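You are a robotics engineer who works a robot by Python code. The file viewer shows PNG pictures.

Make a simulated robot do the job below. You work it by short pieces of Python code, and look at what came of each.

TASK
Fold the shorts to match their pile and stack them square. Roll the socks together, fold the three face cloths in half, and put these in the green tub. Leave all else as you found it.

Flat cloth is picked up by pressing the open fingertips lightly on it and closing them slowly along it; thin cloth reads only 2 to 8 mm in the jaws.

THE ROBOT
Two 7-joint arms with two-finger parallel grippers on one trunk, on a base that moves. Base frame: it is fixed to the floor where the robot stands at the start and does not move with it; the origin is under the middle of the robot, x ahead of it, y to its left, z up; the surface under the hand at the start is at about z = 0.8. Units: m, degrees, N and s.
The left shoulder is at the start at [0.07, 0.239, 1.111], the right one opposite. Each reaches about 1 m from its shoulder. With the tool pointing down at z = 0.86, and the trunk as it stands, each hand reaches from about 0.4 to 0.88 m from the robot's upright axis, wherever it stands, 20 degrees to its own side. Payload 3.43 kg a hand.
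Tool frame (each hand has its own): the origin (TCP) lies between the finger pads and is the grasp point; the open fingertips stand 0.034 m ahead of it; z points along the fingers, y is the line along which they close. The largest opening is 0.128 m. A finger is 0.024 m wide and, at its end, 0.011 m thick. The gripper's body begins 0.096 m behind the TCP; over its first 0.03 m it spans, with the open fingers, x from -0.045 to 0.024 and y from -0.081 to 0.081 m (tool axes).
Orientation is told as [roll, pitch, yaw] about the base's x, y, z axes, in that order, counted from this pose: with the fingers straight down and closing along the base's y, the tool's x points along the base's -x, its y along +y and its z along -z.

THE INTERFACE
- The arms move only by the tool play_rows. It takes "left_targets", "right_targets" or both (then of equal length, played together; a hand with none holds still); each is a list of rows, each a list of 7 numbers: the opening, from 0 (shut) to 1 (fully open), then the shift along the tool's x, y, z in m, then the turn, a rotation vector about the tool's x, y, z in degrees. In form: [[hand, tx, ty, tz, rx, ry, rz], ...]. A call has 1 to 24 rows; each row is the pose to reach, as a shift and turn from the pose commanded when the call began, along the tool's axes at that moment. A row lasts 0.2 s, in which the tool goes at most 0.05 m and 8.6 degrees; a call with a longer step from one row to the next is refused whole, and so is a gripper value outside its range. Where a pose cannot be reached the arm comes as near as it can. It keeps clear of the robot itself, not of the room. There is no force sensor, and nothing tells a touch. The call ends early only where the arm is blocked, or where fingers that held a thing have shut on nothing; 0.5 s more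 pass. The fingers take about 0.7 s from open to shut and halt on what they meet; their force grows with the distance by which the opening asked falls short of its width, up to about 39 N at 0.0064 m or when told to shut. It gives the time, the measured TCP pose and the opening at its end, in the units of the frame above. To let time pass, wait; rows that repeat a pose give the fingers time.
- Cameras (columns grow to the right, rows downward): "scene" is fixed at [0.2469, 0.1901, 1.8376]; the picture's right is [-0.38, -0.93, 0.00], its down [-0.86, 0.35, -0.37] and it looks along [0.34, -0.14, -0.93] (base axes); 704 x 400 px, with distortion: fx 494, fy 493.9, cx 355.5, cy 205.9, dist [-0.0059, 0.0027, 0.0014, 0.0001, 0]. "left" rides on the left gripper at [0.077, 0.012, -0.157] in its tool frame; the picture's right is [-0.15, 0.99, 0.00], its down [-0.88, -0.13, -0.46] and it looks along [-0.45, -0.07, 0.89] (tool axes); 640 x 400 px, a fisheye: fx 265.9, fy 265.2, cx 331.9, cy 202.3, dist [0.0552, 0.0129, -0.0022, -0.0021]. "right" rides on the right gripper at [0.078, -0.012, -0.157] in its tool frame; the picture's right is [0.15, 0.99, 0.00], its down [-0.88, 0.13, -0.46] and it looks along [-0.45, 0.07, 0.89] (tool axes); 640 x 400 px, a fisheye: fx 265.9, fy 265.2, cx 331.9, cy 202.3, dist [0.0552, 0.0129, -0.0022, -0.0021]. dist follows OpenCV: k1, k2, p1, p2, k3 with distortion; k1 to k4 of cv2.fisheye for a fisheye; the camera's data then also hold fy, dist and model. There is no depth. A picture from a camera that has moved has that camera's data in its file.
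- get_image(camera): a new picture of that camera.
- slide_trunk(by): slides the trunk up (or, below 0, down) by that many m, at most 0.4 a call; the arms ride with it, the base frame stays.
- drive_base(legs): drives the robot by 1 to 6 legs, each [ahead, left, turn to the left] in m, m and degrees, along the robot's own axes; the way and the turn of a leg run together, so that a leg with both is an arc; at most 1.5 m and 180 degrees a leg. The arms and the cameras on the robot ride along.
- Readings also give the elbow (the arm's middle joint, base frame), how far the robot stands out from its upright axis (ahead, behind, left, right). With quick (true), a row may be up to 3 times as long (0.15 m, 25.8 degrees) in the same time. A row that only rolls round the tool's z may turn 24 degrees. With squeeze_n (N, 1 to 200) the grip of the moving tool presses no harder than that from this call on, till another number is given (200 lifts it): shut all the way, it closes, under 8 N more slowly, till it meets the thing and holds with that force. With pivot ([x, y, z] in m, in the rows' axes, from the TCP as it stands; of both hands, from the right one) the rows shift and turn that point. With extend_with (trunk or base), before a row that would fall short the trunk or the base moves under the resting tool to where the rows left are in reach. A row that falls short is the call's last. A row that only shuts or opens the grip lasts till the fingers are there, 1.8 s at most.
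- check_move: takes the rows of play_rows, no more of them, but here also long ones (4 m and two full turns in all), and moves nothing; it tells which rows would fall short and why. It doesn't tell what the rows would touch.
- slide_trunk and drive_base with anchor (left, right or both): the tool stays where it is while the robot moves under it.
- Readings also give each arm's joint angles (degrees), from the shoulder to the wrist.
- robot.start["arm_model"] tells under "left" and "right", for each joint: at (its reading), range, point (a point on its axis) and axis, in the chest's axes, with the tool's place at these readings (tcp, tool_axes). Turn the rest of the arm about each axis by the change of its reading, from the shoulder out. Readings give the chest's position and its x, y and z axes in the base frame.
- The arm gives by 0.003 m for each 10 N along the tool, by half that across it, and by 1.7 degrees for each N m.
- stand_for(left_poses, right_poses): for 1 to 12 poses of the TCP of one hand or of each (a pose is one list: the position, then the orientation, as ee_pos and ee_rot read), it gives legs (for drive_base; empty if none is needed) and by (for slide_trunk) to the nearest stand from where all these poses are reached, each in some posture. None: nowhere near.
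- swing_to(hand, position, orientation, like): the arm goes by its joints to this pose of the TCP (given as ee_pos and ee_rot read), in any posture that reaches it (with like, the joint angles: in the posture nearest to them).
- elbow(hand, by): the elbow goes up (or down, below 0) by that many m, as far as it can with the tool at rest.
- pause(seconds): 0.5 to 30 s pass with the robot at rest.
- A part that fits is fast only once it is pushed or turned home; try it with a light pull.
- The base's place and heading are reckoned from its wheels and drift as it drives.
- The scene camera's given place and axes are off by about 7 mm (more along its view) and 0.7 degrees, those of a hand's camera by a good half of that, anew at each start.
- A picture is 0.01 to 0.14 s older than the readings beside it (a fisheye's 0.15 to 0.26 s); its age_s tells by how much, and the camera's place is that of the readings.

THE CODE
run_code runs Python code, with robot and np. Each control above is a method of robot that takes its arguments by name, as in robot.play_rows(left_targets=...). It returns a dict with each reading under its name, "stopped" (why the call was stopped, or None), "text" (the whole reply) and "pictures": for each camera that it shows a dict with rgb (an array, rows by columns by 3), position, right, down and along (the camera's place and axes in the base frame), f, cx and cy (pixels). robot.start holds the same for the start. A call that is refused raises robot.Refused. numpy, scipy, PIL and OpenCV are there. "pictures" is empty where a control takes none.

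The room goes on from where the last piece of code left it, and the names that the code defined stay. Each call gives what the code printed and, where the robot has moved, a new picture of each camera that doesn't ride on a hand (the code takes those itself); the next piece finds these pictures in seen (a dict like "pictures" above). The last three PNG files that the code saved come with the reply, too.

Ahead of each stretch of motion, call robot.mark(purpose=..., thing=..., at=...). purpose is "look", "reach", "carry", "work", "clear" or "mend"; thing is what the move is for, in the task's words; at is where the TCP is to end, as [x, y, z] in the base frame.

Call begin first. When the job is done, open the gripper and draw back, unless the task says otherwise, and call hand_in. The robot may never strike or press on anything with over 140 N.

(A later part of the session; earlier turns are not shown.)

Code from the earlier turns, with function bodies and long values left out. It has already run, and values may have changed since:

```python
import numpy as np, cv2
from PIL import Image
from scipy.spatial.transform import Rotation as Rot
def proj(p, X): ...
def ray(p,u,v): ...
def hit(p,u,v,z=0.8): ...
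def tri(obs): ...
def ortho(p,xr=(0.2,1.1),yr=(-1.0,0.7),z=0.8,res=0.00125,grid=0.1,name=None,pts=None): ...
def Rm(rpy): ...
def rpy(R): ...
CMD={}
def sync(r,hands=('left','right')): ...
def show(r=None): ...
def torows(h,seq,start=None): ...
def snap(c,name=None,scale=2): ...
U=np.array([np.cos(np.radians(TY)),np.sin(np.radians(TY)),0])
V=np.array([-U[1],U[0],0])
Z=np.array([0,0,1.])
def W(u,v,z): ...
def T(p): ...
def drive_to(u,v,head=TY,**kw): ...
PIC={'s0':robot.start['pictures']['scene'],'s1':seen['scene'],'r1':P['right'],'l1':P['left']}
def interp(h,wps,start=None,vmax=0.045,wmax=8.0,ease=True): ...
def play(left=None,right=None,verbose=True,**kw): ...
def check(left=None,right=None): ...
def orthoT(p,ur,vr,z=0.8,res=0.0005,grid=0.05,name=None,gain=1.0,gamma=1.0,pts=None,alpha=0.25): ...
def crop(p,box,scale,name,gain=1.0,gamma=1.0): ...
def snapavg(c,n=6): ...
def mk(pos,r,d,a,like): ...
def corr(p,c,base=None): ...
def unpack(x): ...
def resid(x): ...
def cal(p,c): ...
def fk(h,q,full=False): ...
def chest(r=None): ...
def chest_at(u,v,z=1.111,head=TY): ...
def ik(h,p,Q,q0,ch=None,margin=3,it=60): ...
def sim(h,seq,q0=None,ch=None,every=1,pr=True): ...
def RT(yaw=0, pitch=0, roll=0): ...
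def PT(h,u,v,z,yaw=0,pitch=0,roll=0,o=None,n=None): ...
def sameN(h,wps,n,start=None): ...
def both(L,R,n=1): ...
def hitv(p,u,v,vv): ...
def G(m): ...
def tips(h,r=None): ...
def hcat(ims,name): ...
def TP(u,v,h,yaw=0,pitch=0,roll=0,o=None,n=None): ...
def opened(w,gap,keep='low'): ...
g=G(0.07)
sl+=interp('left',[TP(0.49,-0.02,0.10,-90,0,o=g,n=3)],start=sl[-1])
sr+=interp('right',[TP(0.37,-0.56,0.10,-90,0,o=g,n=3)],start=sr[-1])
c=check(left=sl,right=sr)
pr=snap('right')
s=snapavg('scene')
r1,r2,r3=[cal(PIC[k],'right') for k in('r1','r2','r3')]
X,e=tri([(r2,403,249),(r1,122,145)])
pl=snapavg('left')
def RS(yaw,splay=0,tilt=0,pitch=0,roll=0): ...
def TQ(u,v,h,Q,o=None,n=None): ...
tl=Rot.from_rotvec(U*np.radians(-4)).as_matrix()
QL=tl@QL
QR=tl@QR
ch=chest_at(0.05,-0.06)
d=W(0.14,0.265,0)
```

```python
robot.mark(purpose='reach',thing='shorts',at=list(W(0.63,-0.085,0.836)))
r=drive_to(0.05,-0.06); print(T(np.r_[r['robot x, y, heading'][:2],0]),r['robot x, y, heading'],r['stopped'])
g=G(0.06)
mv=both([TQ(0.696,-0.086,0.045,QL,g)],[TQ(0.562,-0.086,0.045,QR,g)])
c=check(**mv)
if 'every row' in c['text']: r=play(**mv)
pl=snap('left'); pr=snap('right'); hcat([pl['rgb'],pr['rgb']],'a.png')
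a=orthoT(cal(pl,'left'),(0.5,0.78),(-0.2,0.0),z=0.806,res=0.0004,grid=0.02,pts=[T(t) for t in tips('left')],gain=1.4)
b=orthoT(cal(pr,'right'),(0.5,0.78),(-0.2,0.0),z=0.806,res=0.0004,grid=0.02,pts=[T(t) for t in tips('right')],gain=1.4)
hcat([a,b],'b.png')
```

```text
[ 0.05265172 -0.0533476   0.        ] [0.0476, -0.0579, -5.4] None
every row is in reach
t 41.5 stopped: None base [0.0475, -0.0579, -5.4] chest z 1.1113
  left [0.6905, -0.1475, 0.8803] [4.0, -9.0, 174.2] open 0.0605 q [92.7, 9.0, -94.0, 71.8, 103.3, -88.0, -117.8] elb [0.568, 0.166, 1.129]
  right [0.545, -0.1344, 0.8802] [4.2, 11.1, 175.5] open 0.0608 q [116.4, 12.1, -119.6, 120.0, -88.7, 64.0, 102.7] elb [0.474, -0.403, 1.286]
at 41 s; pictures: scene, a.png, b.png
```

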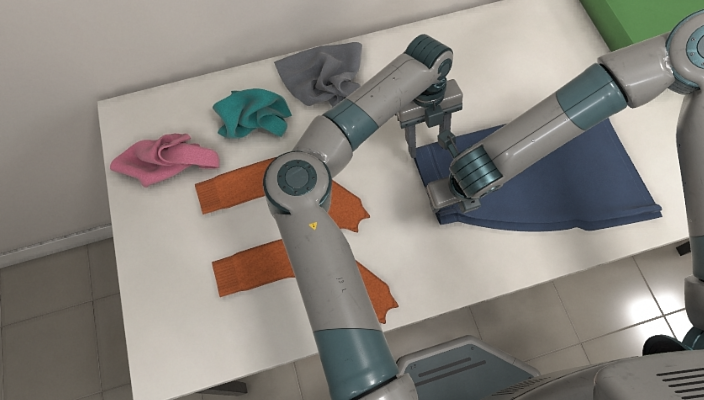

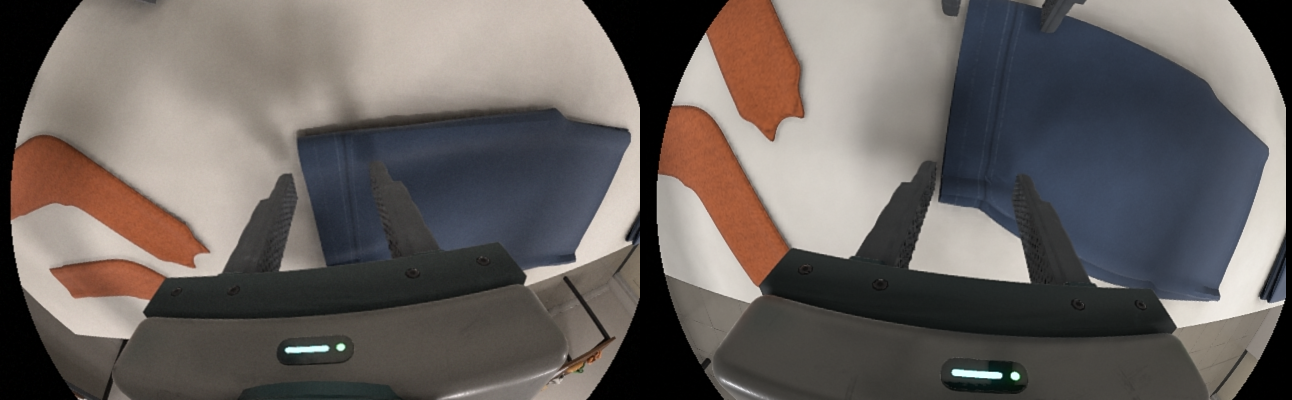

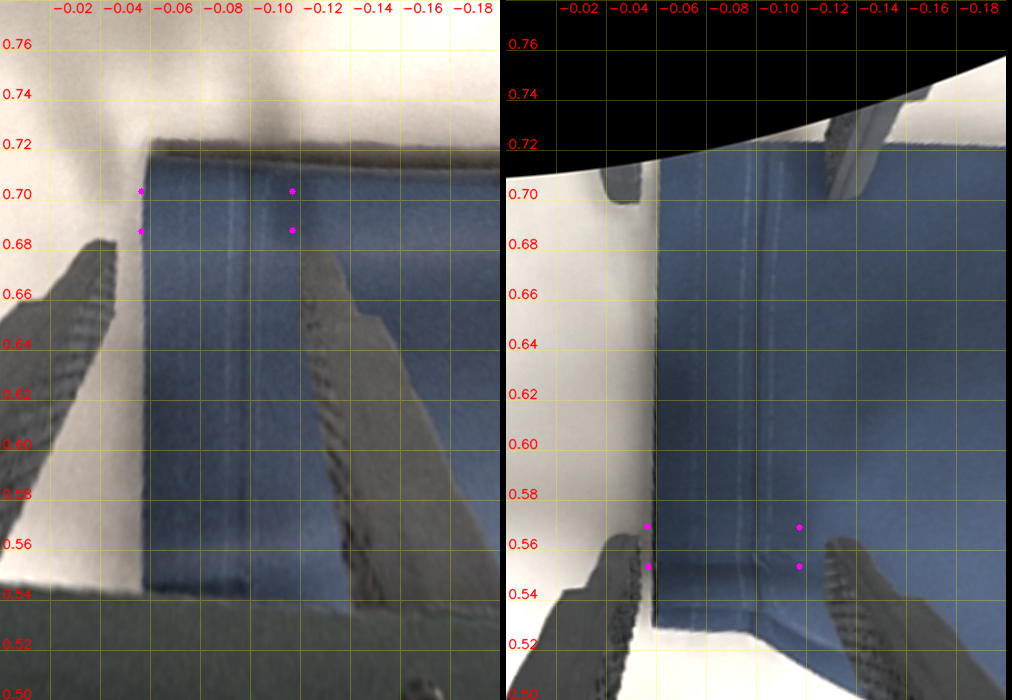

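```python
robot.mark(purpose='reach',thing='shorts',at=list(W(0.63,-0.1,0.835)))
L=interp('left',[TQ(0.694,-0.083,0.012,QL,g),TQ(0.694,-0.083,-0.001,QL,g,2)]); L+=[L[-1]]
R=interp('right',[TQ(0.563,-0.083,0.012,QR,g),TQ(0.563,-0.083,-0.001,QR,g,2)]); R+=[R[-1]]
L+=interp('left',[TQ(0.694,-0.102,-0.001,QL,0,7)],start=L[-1]); L+=[L[-1]]
R+=interp('right',[TQ(0.563,-0.102,-0.001,QR,0,7)],start=R[-1]); R+=[R[-1]]
r=play(left=L,right=R); print(CMD['left'][0],CMD['right'][0])
pl=snap('left'); pr=snap('right')
hcat([crop(pl,(230,80,430,260),3.4,None,gain=1.8),crop(pr,(230,80,430,260),3.4,None,gain=1.8)],'a.png')
```

```text
t 44.1 stopped: None base [0.0475, -0.0578, -5.4] chest z 1.111
  left [0.6852, -0.1621, 0.8412] [4.1, -9.4, 174.2] open 0.0061 q [88.9, 6.8, -94.2, 69.5, 100.6, -86.3, -118.0] elb [0.568, 0.15, 1.101]
  right [0.5459, -0.1475, 0.8414] [3.9, 12.1, 175.6] open 0.0076 q [112.8, 12.8, -123.1, 121.0, -95.9, 62.0, 105.6] elb [0.483, -0.41, 1.259]
[ 0.68740844 -0.16262839  0.8344996 ] [ 0.54518859 -0.14969981  0.83429402]
at 44 s; pictures: scene, a.png
```

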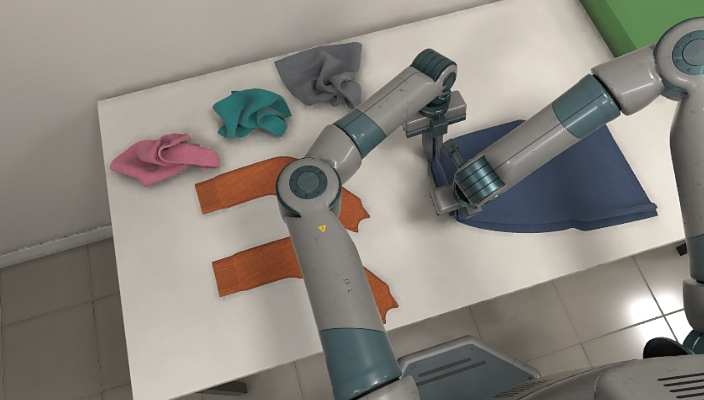

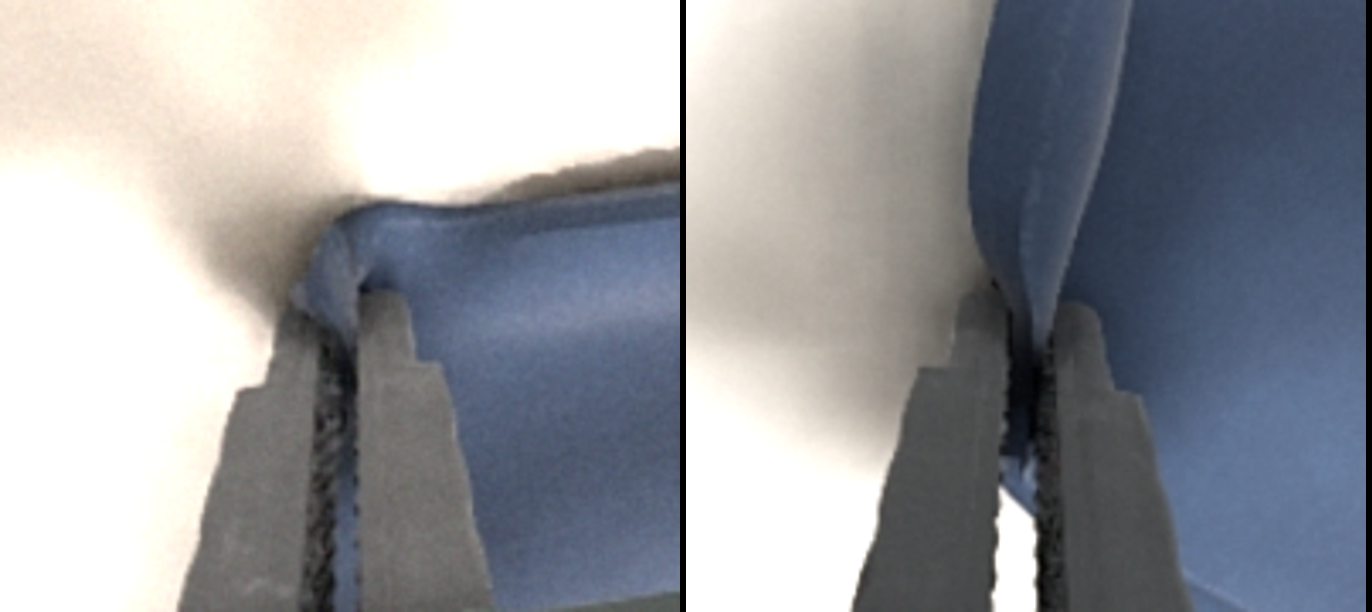

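```python
def shifted(h,d,o=None,n=None): return (CMD[h][0]+d,CMD[h][1],o,n)
d=W(0,-0.04,0.11)
robot.mark(purpose='carry',thing='shorts',at=list(W(0.62,-0.86,1.3)))
r=play(left=interp('left',[shifted('left',d,n=5)]),right=interp('right',[shifted('right',d,n=5)]))
pl=snap('left'); pr=snap('right'); hcat([crop(pl,(120,0,540,280),1.6,None,gain=1.6),crop(pr,(120,0,540,280),1.6,None,gain=1.6)],'a.png')
s=snap('scene'); crop(s,(390,80,704,260),4,'b.png',gain=1.8);
```

```text
t 45.7 stopped: None base [0.0475, -0.0579, -5.4] chest z 1.1113
  left [0.6829, -0.2045, 0.9443] [4.0, -9.1, 174.3] open 0.0061 q [96.4, 1.4, -89.9, 64.0, 105.4, -93.5, -116.7] elb [0.561, 0.109, 1.159]
  right [0.541, -0.1911, 0.9442] [3.9, 11.3, 175.6] open 0.0072 q [123.4, 21.7, -118.1, 124.0, -82.6, 66.6, 94.5] elb [0.429, -0.4691, 1.3241]
at 46 s; pictures: scene, a.png, b.png
```

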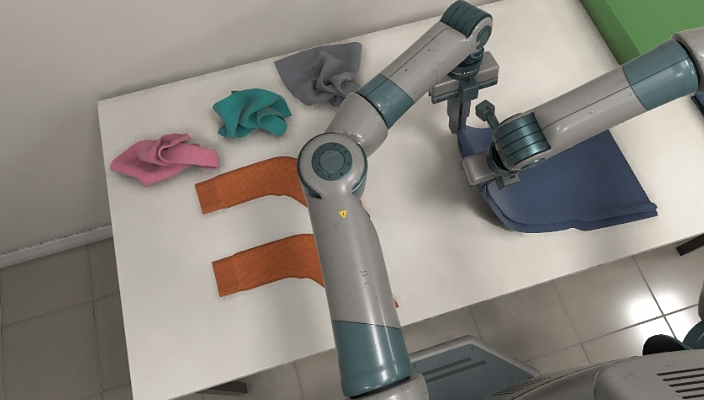

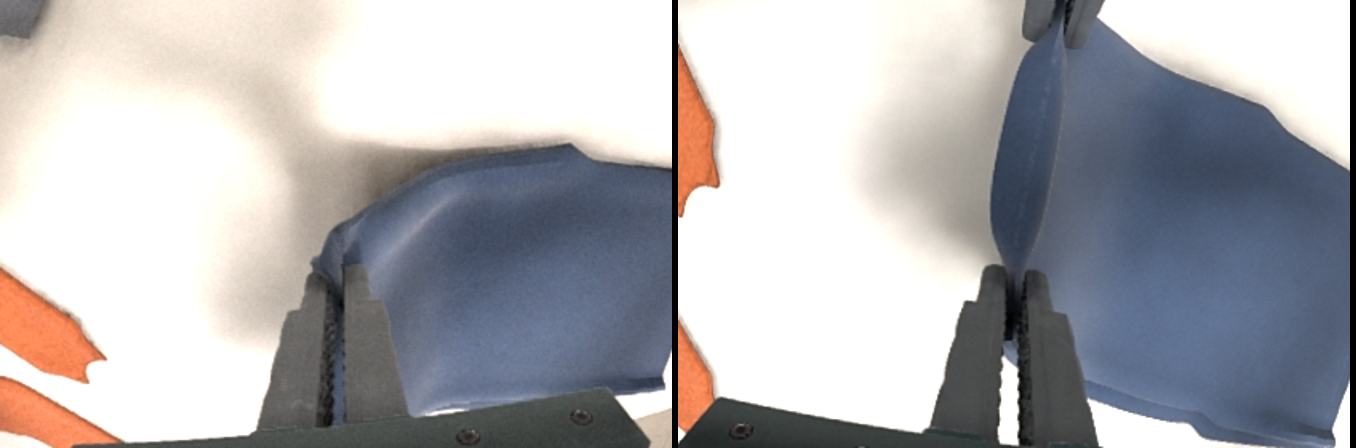

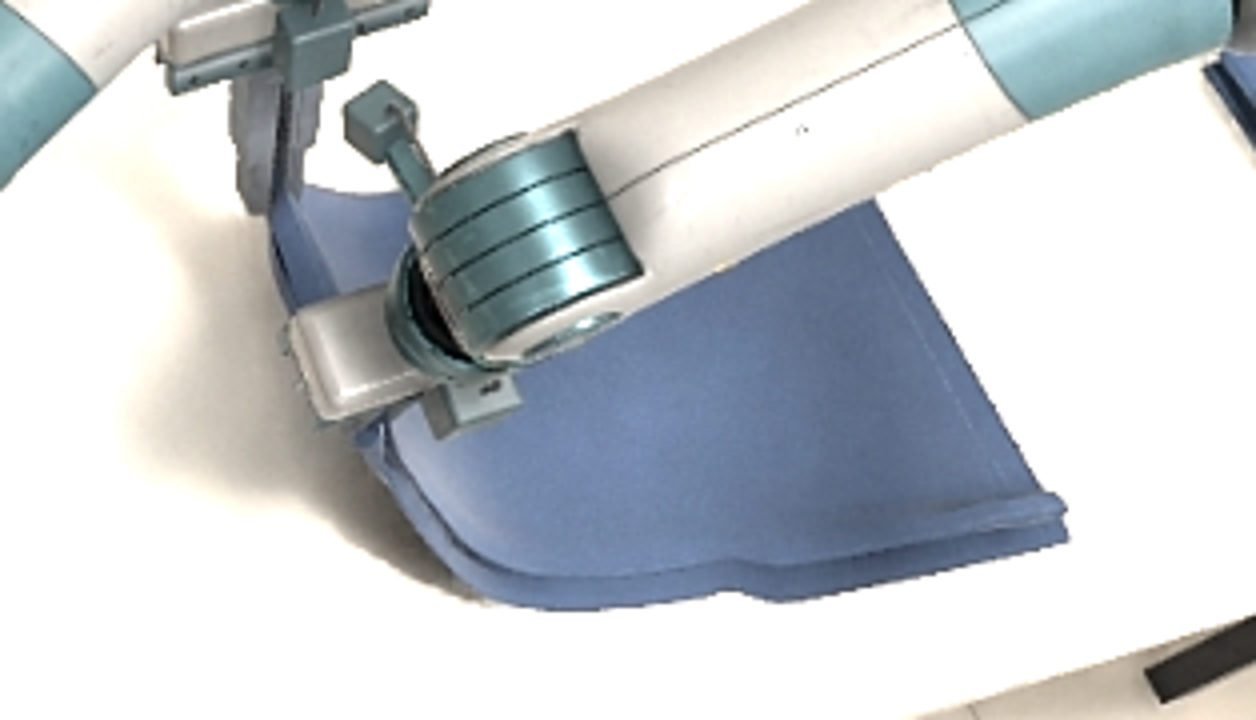

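```python
def slide(by,**kw):
    old={h:CMD[h] for h in CMD}; r=robot.slide_trunk(by=float(by),**kw); sync(r); return r
def orbit(h,c0,steps):
    p,Q,o=CMD[h]; out=[]
    for a,d in steps:
        Rz=Rot.from_euler('z',a,degrees=True).as_matrix(); out.append((c0+Rz@(p-c0)+d,Rz@Q,o))
    return out
robot.mark(purpose='carry',thing='shorts',at=list(W(0.62,-0.86,1.33)))
r=slide(0.27); show(r)
c0=(CMD['left'][0]+CMD['right'][0])/2
n=18; steps=[]
for i in range(1,n+1):
    s=i/n; a=90*np.clip((i-2)/(n-2),0,1); a=90*(0.5*(a/90)+0.5*(0.5-0.5*np.cos(np.pi*a/90)))
    steps.append((a,W(0.02*s,0.05*s,0.125*min(1,i/5))))
L=orbit('left',c0,steps); R=orbit('right',c0,steps)
c=check(left=L,right=R)
if 'every row' in c['text']: r=play(left=L,right=R)
pl=snap('left'); pr=snap('right'); hcat([pl['rgb'],pr['rgb']],'a.png')
```

```text
t 49.7 stopped: None base [0.0475, -0.0579, -5.4] chest z 1.3809
  left [0.6835, -0.2042, 1.2134] [4.0, -9.1, 174.3] open 0.0061 q [96.8, 1.6, -90.7, 64.5, 106.0, -92.8, -116.5] elb [0.561, 0.111, 1.432]
  right [0.5418, -0.1908, 1.2135] [3.9, 11.3, 175.6] open 0.0072 q [123.7, 21.4, -118.4, 124.1, -82.5, 66.3, 94.7] elb [0.429, -0.467, 1.595]
every row is in reach
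t 54.0 stopped: None base [0.0475, -0.0579, -5.4] chest z 1.3814
  left [0.6436, -0.0782, 1.3396] [4.3, -9.0, -96.0] open 0.0061 q [114.2, 24.3, -94.6, 96.6, 111.1, -82.9, -18.2] elb [0.521, 0.282, 1.545]
  right [0.6305, -0.2204, 1.3392] [3.6, 11.3, -94.5] open 0.0068 q [115.4, 32.9, -96.9, 99.7, -66.6, 81.6, -24.4] elb [0.415, -0.542, 1.54]
at 54 s; pictures: scene, a.png
```

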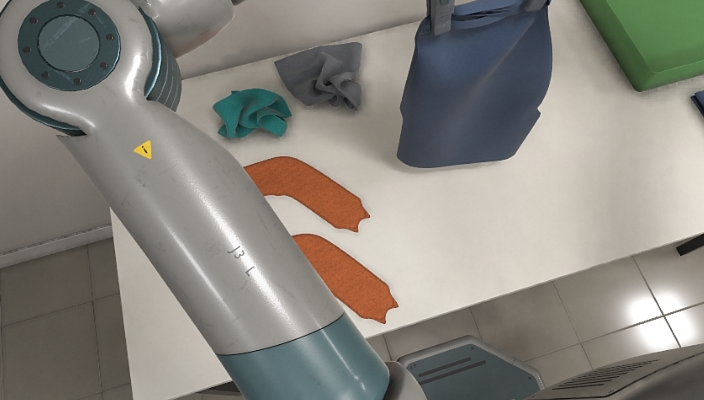

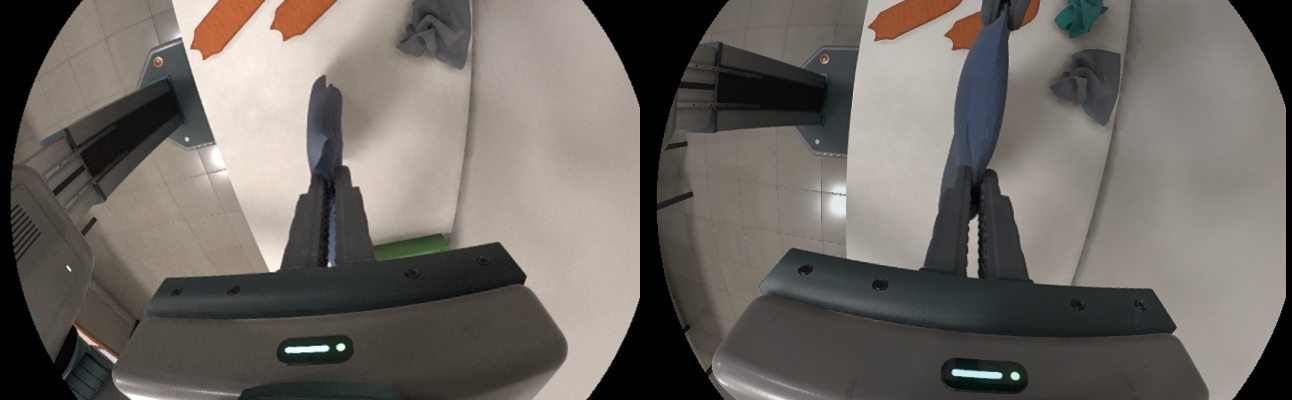

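```python
def orthoV(p,u0,vr,zr,res=0.0007,grid=0.05,name=None,gain=1.5):
    zs=np.arange(zr[1],zr[0],-res); vs=np.arange(vr[1],vr[0],-res)
    Vv,Zz=np.meshgrid(vs,zs); Gd=u0*U+Vv[...,None]*V+Zz[...,None]*Z
    uv=proj(p,Gd).astype(np.float32)
    im=np.clip(cv2.remap(p['rgb'],uv[...,0],uv[...,1],cv2.INTER_CUBIC)*gain,0,255).astype(np.uint8)
    for z in np.arange(np.ceil(zr[0]/grid)*grid,zr[1],grid):
        r=int((zr[1]-z)/res); cv2.line(im,(0,r),(im.shape[1],r),(200,200,0),1); cv2.putText(im,f'{z:.2f}',(2,r-2),0,0.42,(255,0,0),1,cv2.LINE_AA)
    for y in np.arange(np.ceil(vr[0]/grid)*grid,vr[1],grid):
        c=int((vr[1]-y)/res); cv2.line(im,(c,0),(c,im.shape[0]),(200,200,0),1); cv2.putText(im,f'{y:.2f}',(c+2,12),0,0.42,(255,0,0),1,cv2.LINE_AA)
    if name: Image.fromarray(im).save(name)
    return im
s=cal(snapavg('scene'),'scene'); print([T(t).round(3) for t in tips('left')],[T(t).round(3) for t in tips('right')])
orthoV(s,0.645,(-0.35,0.1),(0.78,1.38),name='a.png'); crop(s,(370,0,590,190),4,'b.png',gain=1.8)
pl=snapavg('left'); crop(pl,(260,50,400,200),5,'c.png',gain=1.8);
```

```text
[array([ 0.647, -0.033,  1.307]), array([ 0.648, -0.017,  1.305]), array([ 0.653, -0.033,  1.308]), array([ 0.654, -0.017,  1.305])] [array([ 0.647, -0.164,  1.304]), array([ 0.646, -0.148,  1.307]), array([ 0.653, -0.164,  1.305]), array([ 0.653, -0.148,  1.308])]
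at 57 s; pictures: a.png, b.png, c.png
```

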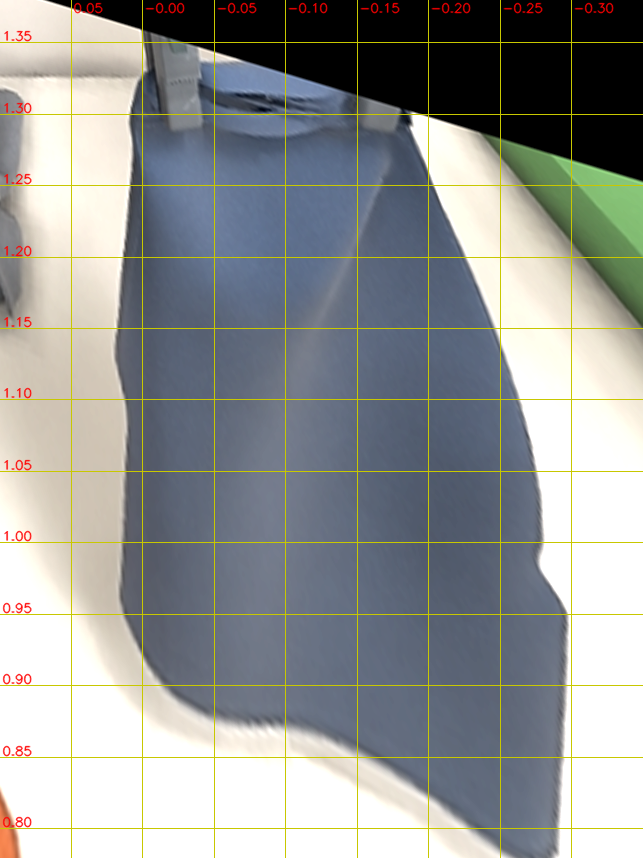

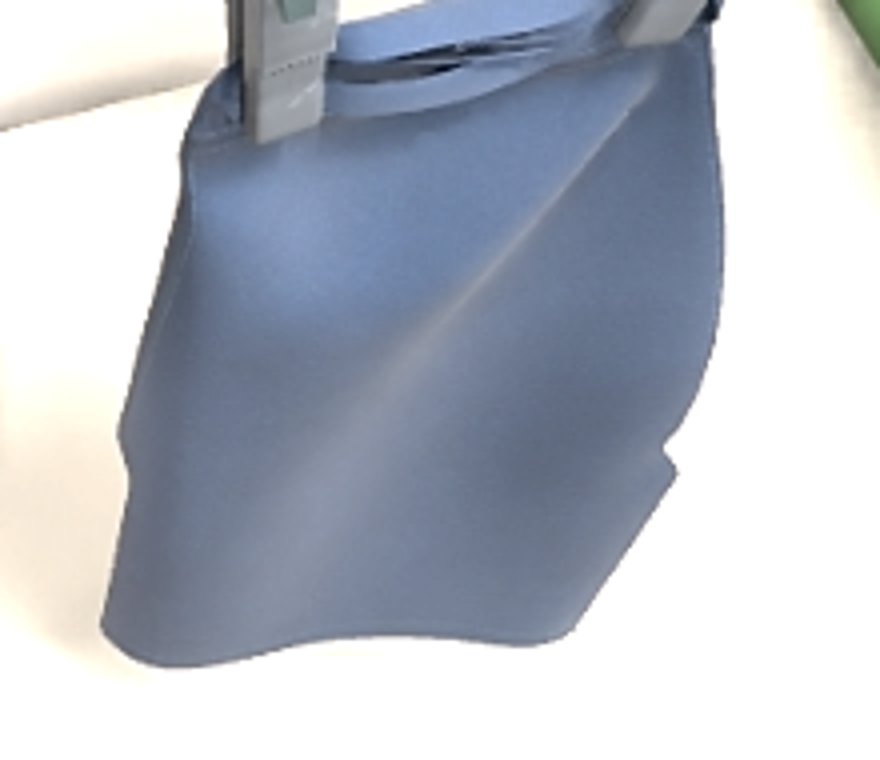

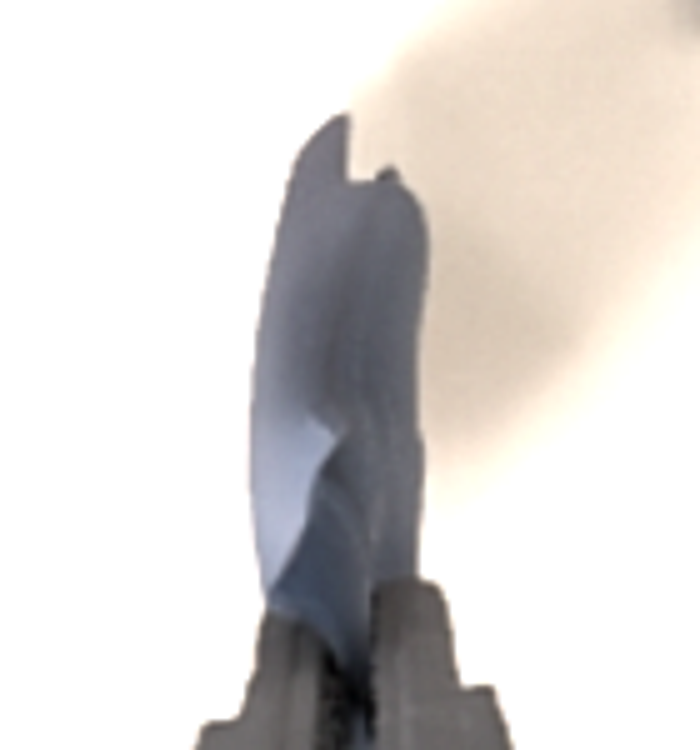

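```python
robot.mark(purpose='carry',thing='shorts',at=list(W(0.59,-0.86,1.34)))
r=drive_to(-0.015,-0.822); show(r); print(T(np.r_[r['robot x, y, heading'][:2],0]))
print([T(t).round(3) for t in tips('left')],[T(t).round(3) for t in tips('right')])
import time; time.sleep(2)
pl=snap('left','left.png'); pr=snap('right','right.png')
a=orthoT(cal(pl,'left'),(0.3,0.8),(-1.15,-0.65),z=0.822,res=0.0008,gain=1.5)
b=orthoT(cal(pr,'right'),(0.3,0.8),(-1.15,-0.65),z=0.822,res=0.0008,gain=1.5)
hcat([a,b],'a.png')
```

```text
t 61.3 stopped: None base [-0.0839, -0.821, -5.4] chest z 1.3813
  left [0.5097, -0.8349, 1.3392] [4.2, -9.1, -96.0] open 0.0061 q [114.2, 24.3, -94.6, 96.5, 111.1, -83.0, -18.3] elb [0.386, -0.476, 1.545]
  right [0.4964, -0.9766, 1.3389] [3.6, 11.2, -94.5] open 0.0068 q [115.4, 32.9, -96.9, 99.8, -66.7, 81.6, -24.3] elb [0.281, -1.301, 1.54]
[-0.00914535 -0.82522516  0.        ]
[array([ 0.583, -0.799,  1.307]), array([ 0.583, -0.783,  1.304]), array([ 0.589, -0.799,  1.307]), array([ 0.589, -0.783,  1.305])] [array([ 0.582, -0.929,  1.304]), array([ 0.581, -0.913,  1.307]), array([ 0.588, -0.929,  1.304]), array([ 0.588, -0.913,  1.307])]
at 64 s; pictures: scene, left.png, right.png, a.png
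```

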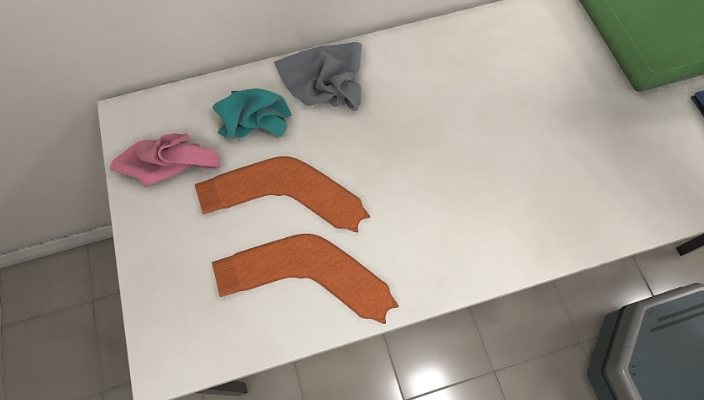

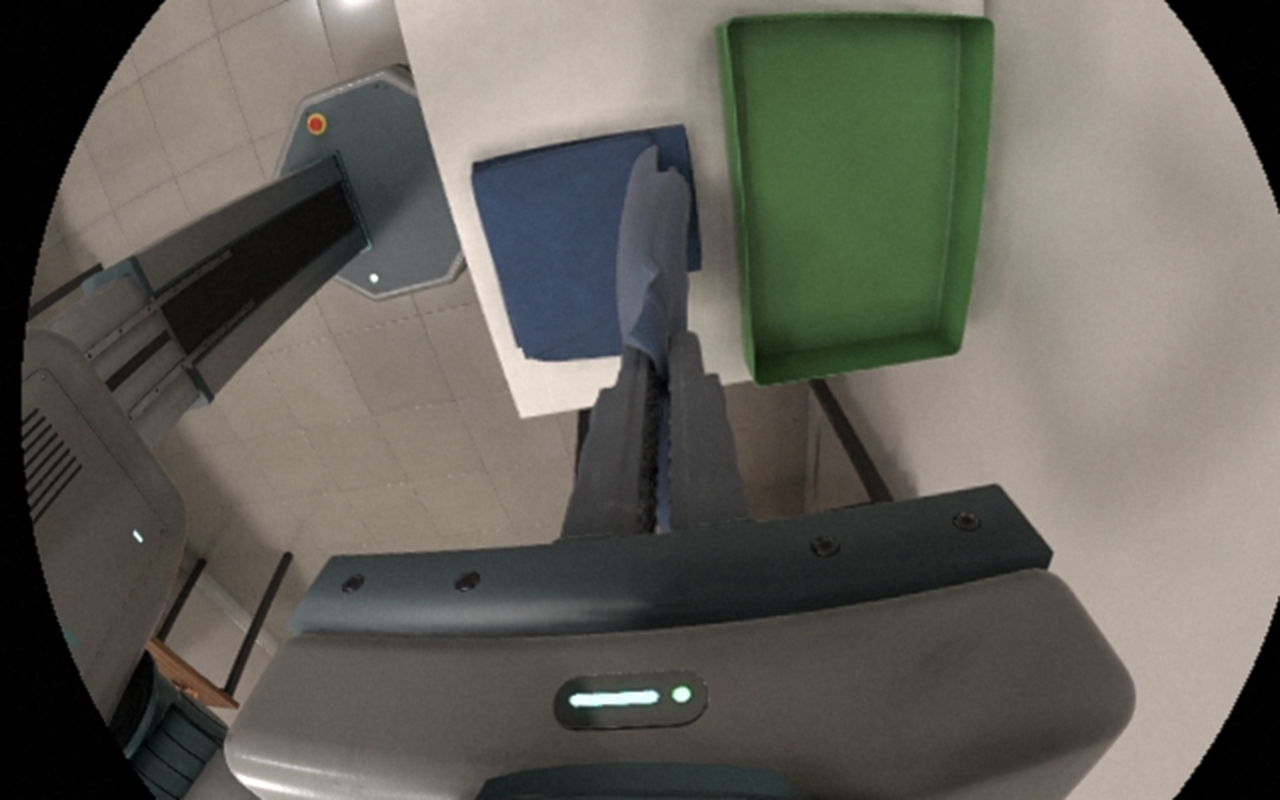

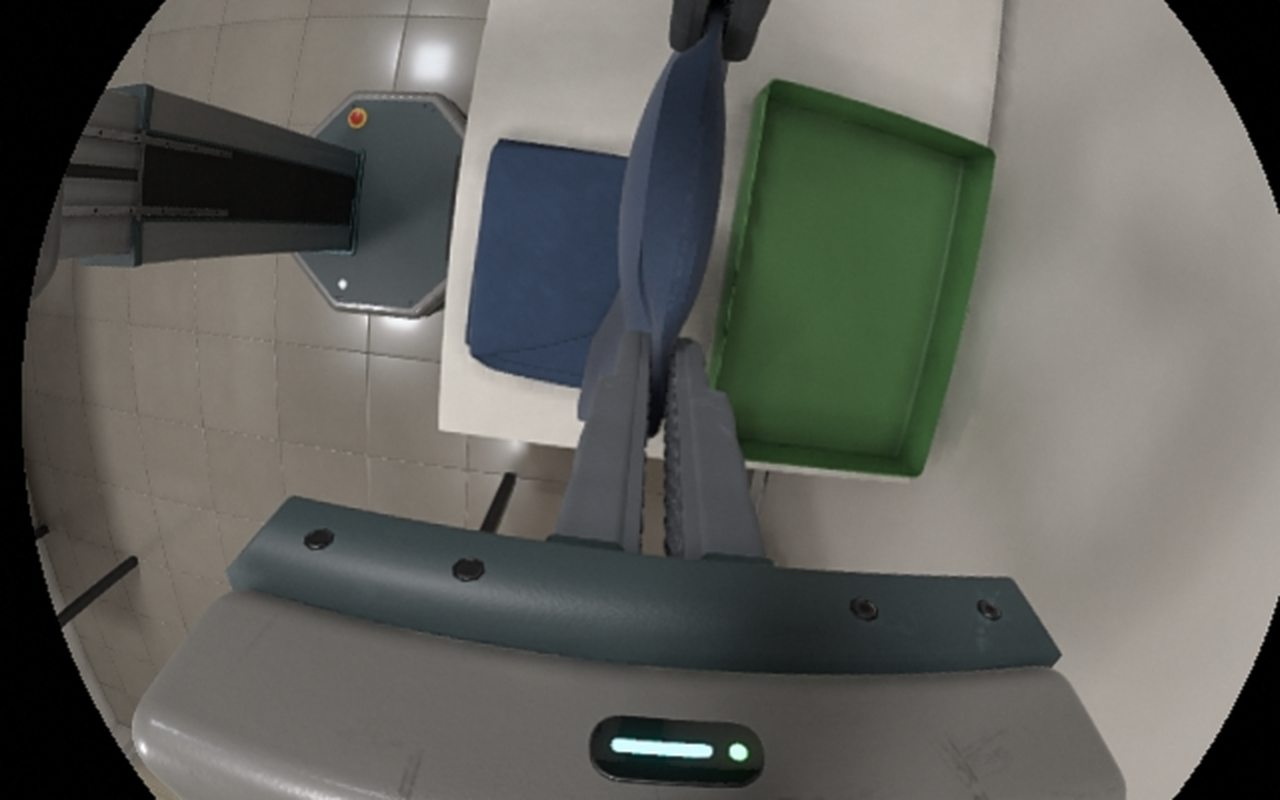

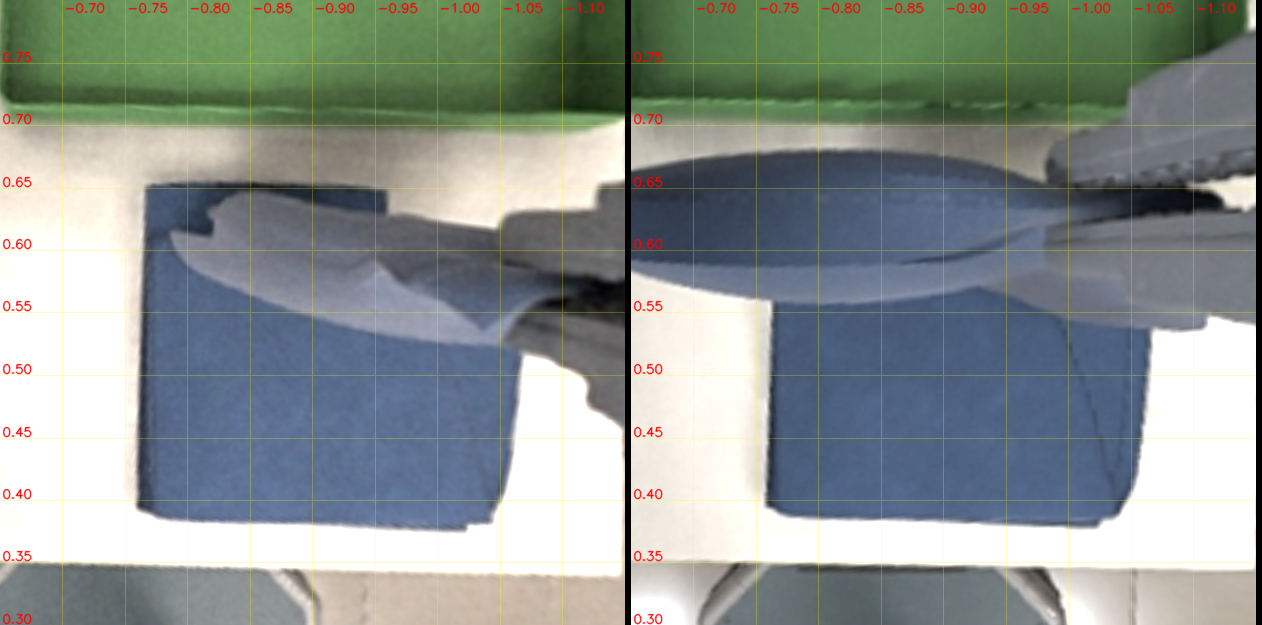

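```python
QLc=CMD['left'][1].copy(); QRc=CMD['right'][1].copy()
def tip(h): return CMD[h][0]+0.034*CMD[h][1][:,2]
offR=T(tip('right'))-T(tip('left')); print(T(tip('left')),offR); offR[0]=0; offR[2]=0
def pair(u,z,pitch=0,o=0,n=None,vL=-0.794):
    Rp=Rot.from_rotvec(V*np.radians(-pitch)).as_matrix()
    return TQ(u,vL,z-0.802,Rp@QLc,o,n),TQ(u,vL+offR[1],z-0.802,Rp@QRc,o,n)
def pairs(lst):
    ws=[pair(*a) for a in lst]; return dict(left=interp('left',[w[0] for w in ws]),right=interp('right',[w[1] for w in ws]))
mv=pairs([(0.615,1.268,0,0,4),(0.598,1.247,0,0,2),(0.545,1.222,0,0,3),(0.46,1.14,0,0,6)])
c=check(**mv)
robot.mark(purpose='work',thing='shorts',at=list(mv['left'][-1][0]))
if 'every row' in c['text']: r=play(**mv)
def pileview():
    pl=snap('left'); pr=snap('right'); hcat([crop(pl,(130,0,560,290),1.6,None,gain=1.5),crop(pr,(130,0,560,290),1.6,None,gain=1.5)],'b.png')
    a=orthoT(cal(pl,'left'),(0.3,0.75),(-1.15,-0.7),z=0.826,res=0.0007,gain=1.6)
    b=orthoT(cal(pr,'right'),(0.3,0.75),(-1.15,-0.7),z=0.826,res=0.0007,gain=1.6)
    hcat([a,b],'a.png')
pileview()
```

```text
[ 0.5856864  -0.79066564  1.30571809] [-7.63406764e-04 -1.30308528e-01 -1.04750918e-04]
every row is in reach
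t 71.7 stopped: None base [-0.0839, -0.8212, -5.4] chest z 1.3804
  left [0.3836, -0.8281, 1.173] [4.3, -9.0, -96.0] open 0.0061 q [105.0, 26.8, -102.8, 126.1, 91.7, -69.0, 8.4] elb [0.403, -0.46, 1.477]
  right [0.3712, -0.9693, 1.1741] [3.6, 11.3, -94.5] open 0.0068 q [106.3, 38.6, -105.2, 130.0, -87.0, 66.9, -0.4] elb [0.278, -1.338, 1.472]
at 72 s; pictures: scene, b.png, a.png
```

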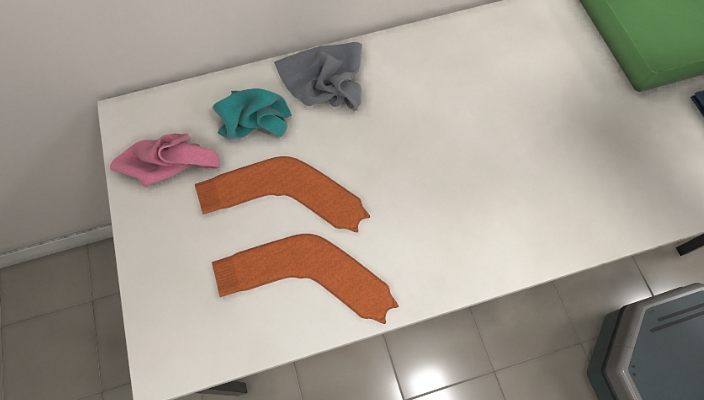

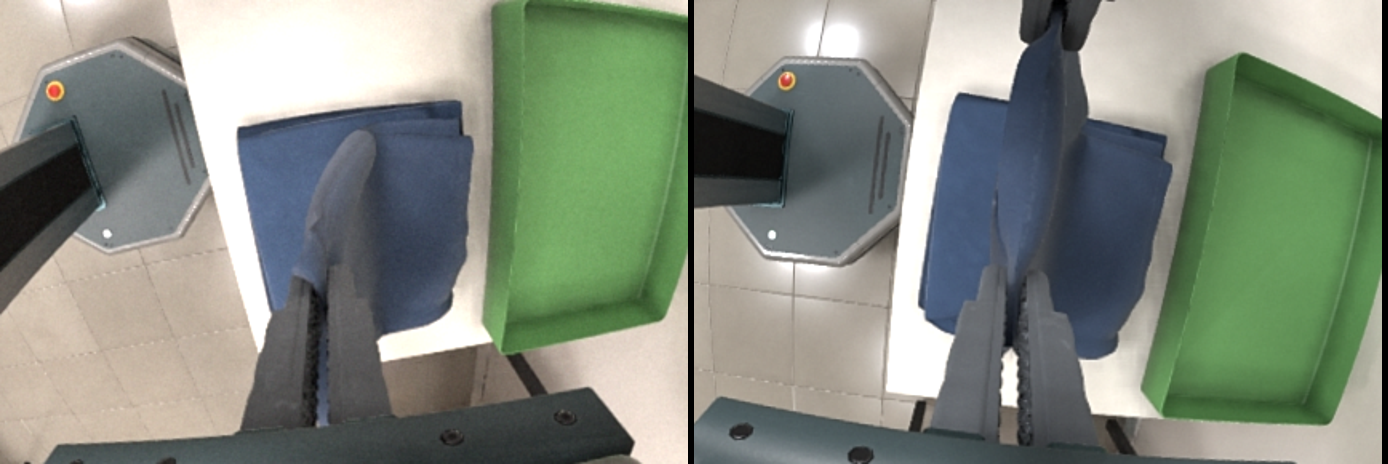

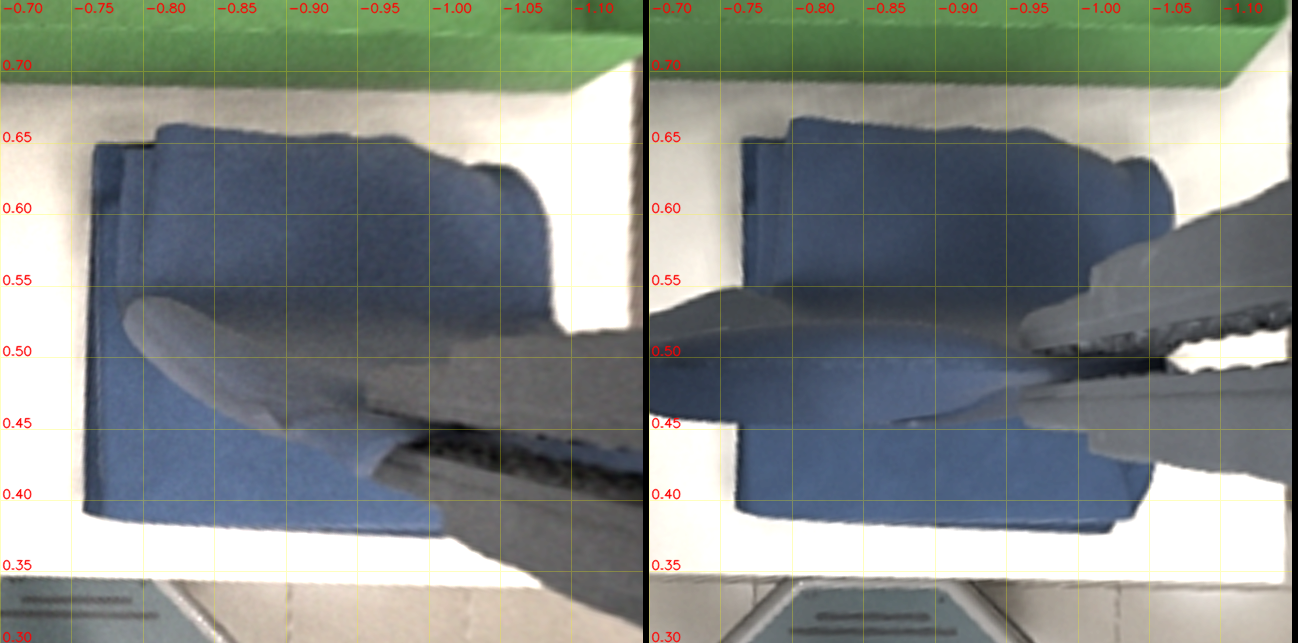

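```python
mv=pairs([(0.39,1.145,-10,0,6)])
c=check(**mv)
robot.mark(purpose='work',thing='shorts',at=list(mv['left'][-1][0]))
if 'every row' in c['text']: r=play(**mv)
pileview()
```

```text
every row is in reach
t 73.8 stopped: None base [-0.0839, -0.8212, -5.4] chest z 1.3807
  left [0.3198, -0.8225, 1.1778] [-5.9, -9.0, -94.5] open 0.0061 q [104.4, 26.7, -100.8, 129.8, 101.3, -68.7, 10.4] elb [0.404, -0.46, 1.474]
  right [0.3077, -0.9636, 1.1786] [-6.4, 11.2, -96.4] open 0.0068 q [105.6, 39.1, -103.1, 134.0, -77.6, 67.9, 1.7] elb [0.276, -1.341, 1.469]
at 74 s; pictures: scene, b.png, a.png
```

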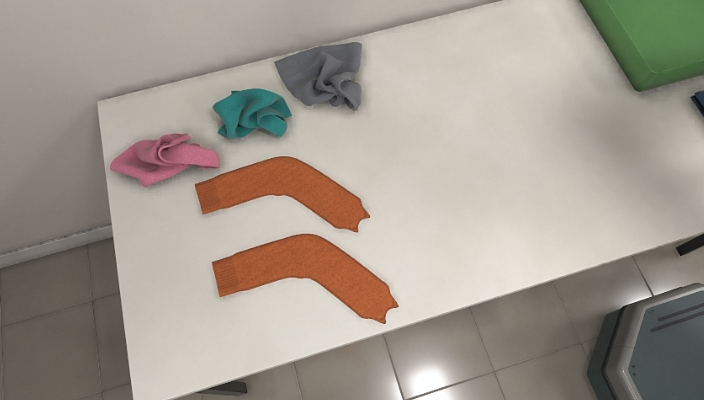

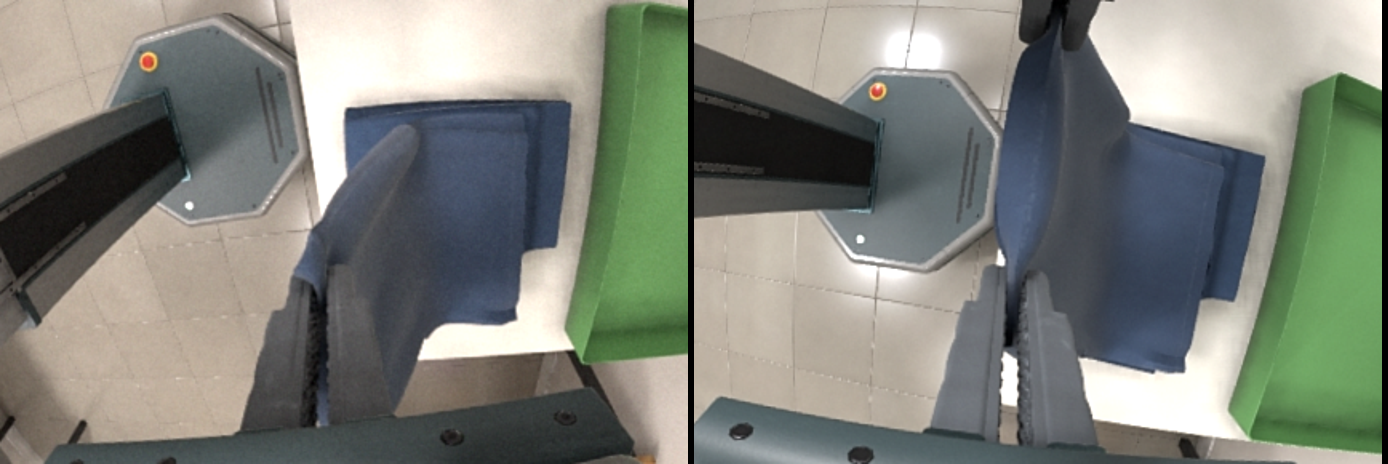

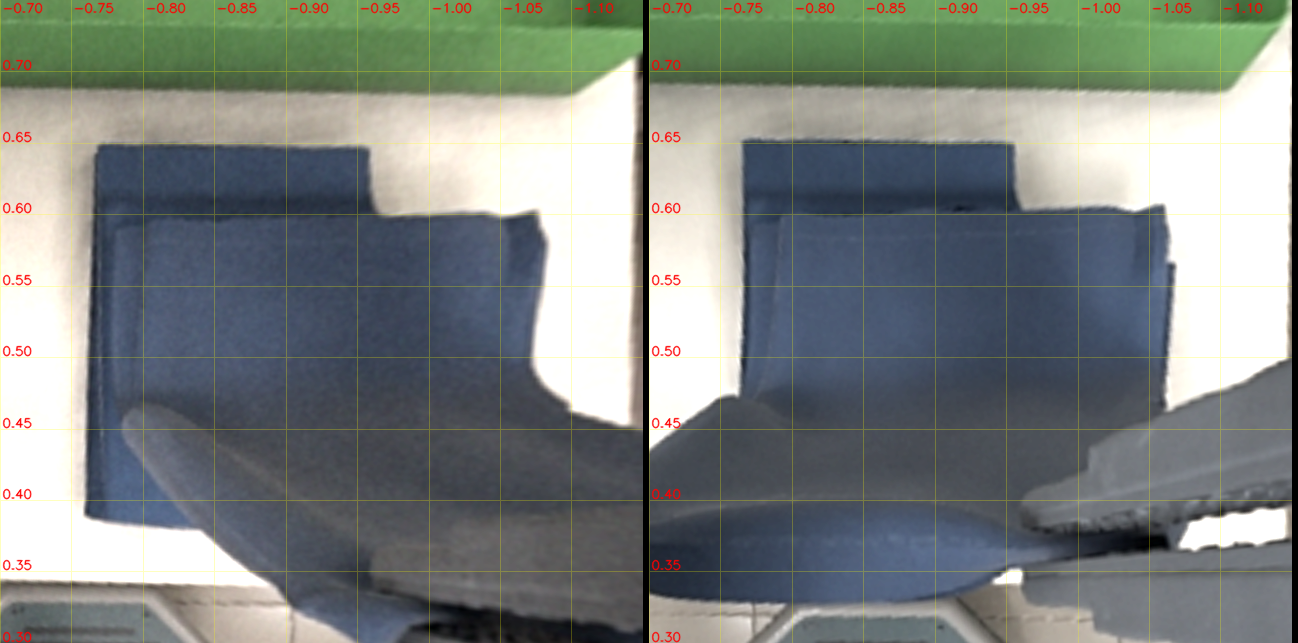

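```python
mv=pairs([(0.379,1.141,-10,0,1),(0.385,1.085,-10,0,3),(0.415,1.035,-10,0,3),(0.50,0.955,-17,0,5),(0.565,0.895,-22,0,4)])
c=check(**mv)
robot.mark(purpose='work',thing='shorts',at=list(mv['left'][-1][0]))
if 'every row' in c['text']: r=play(**mv)
pileview()
```

```text
every row is in reach
t 77.9 stopped: None base [-0.0839, -0.8212, -5.4] chest z 1.3821
  left [0.5009, -0.8381, 0.9268] [-18.4, -8.7, -92.6] open 0.0061 q [78.0, 16.4, -107.3, 74.8, 105.1, -69.0, -35.3] elb [0.42, -0.535, 1.285]
  right [0.4884, -0.9794, 0.9269] [-19.1, 10.7, -98.7] open 0.0068 q [79.1, 24.2, -109.3, 78.1, -72.1, 67.2, -41.2] elb [0.338, -1.248, 1.296]
at 78 s; pictures: scene, b.png, a.png
```

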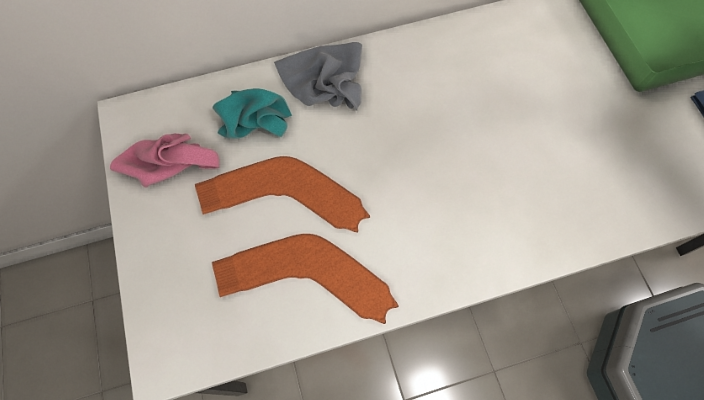

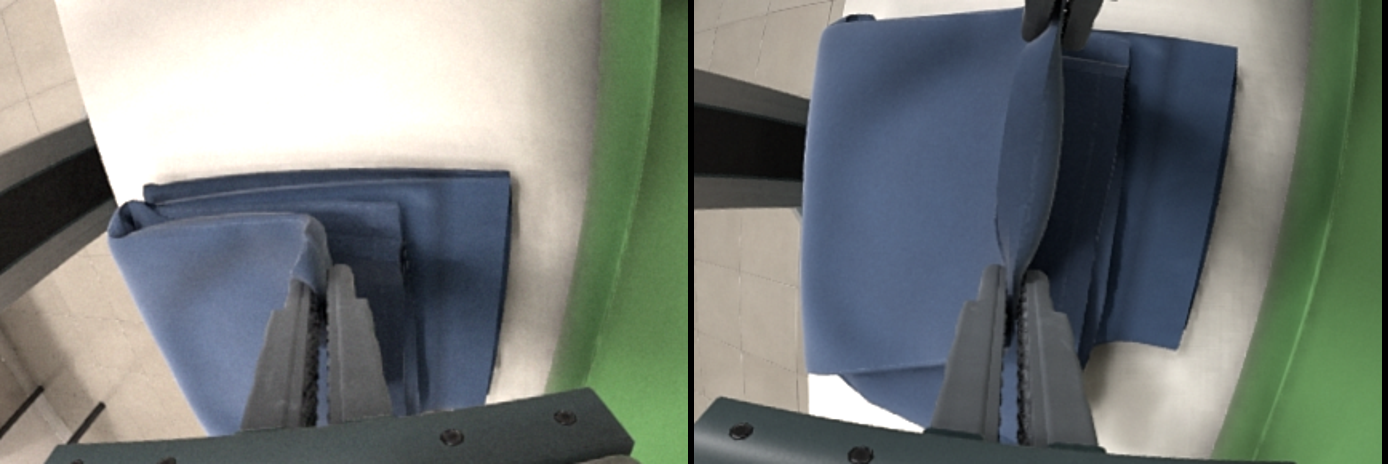

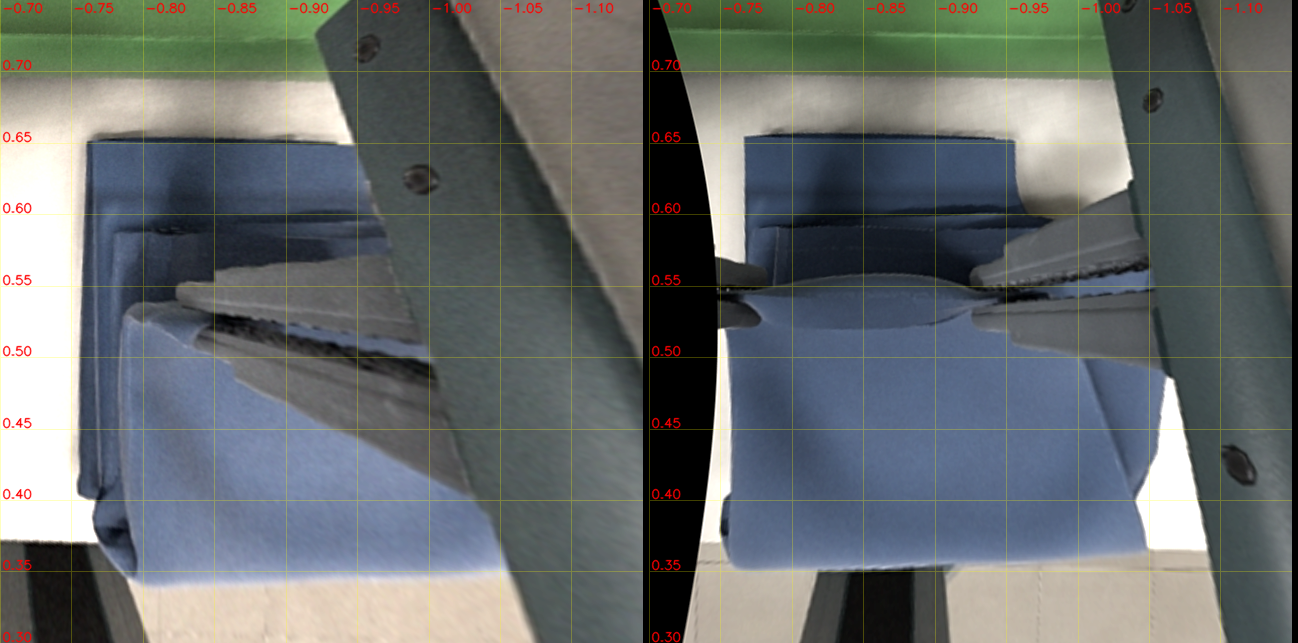

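```python
wl,wr=pair(0.609,0.852,-25,0,3)
sl=interp('left',[wl,opened(wl,0.075)[:3]+(4,)]); sr=interp('right',[wr,opened(wr,0.075)[:3]+(4,)])
c=check(left=sl,right=sr)
robot.mark(purpose='work',thing='shorts',at=list(wl[0]))
if 'every row' in c['text']: r=play(left=sl,right=sr)
pileview()
```

```text
every row is in reach
t 80.1 stopped: None base [-0.0839, -0.8212, -5.4] chest z 1.3815
  left [0.5135, -0.8388, 0.8957] [-21.0, -8.5, -91.9] open 0.0752 q [74.7, 13.1, -107.1, 64.8, 107.8, -71.0, -41.9] elb [0.415, -0.559, 1.261]
  right [0.5012, -0.9806, 0.896] [-21.8, 10.6, -99.3] open 0.0749 q [75.3, 20.8, -108.0, 68.1, -69.8, 70.0, -47.6] elb [0.342, -1.224, 1.268]
at 80 s; pictures: scene, b.png, a.png
```

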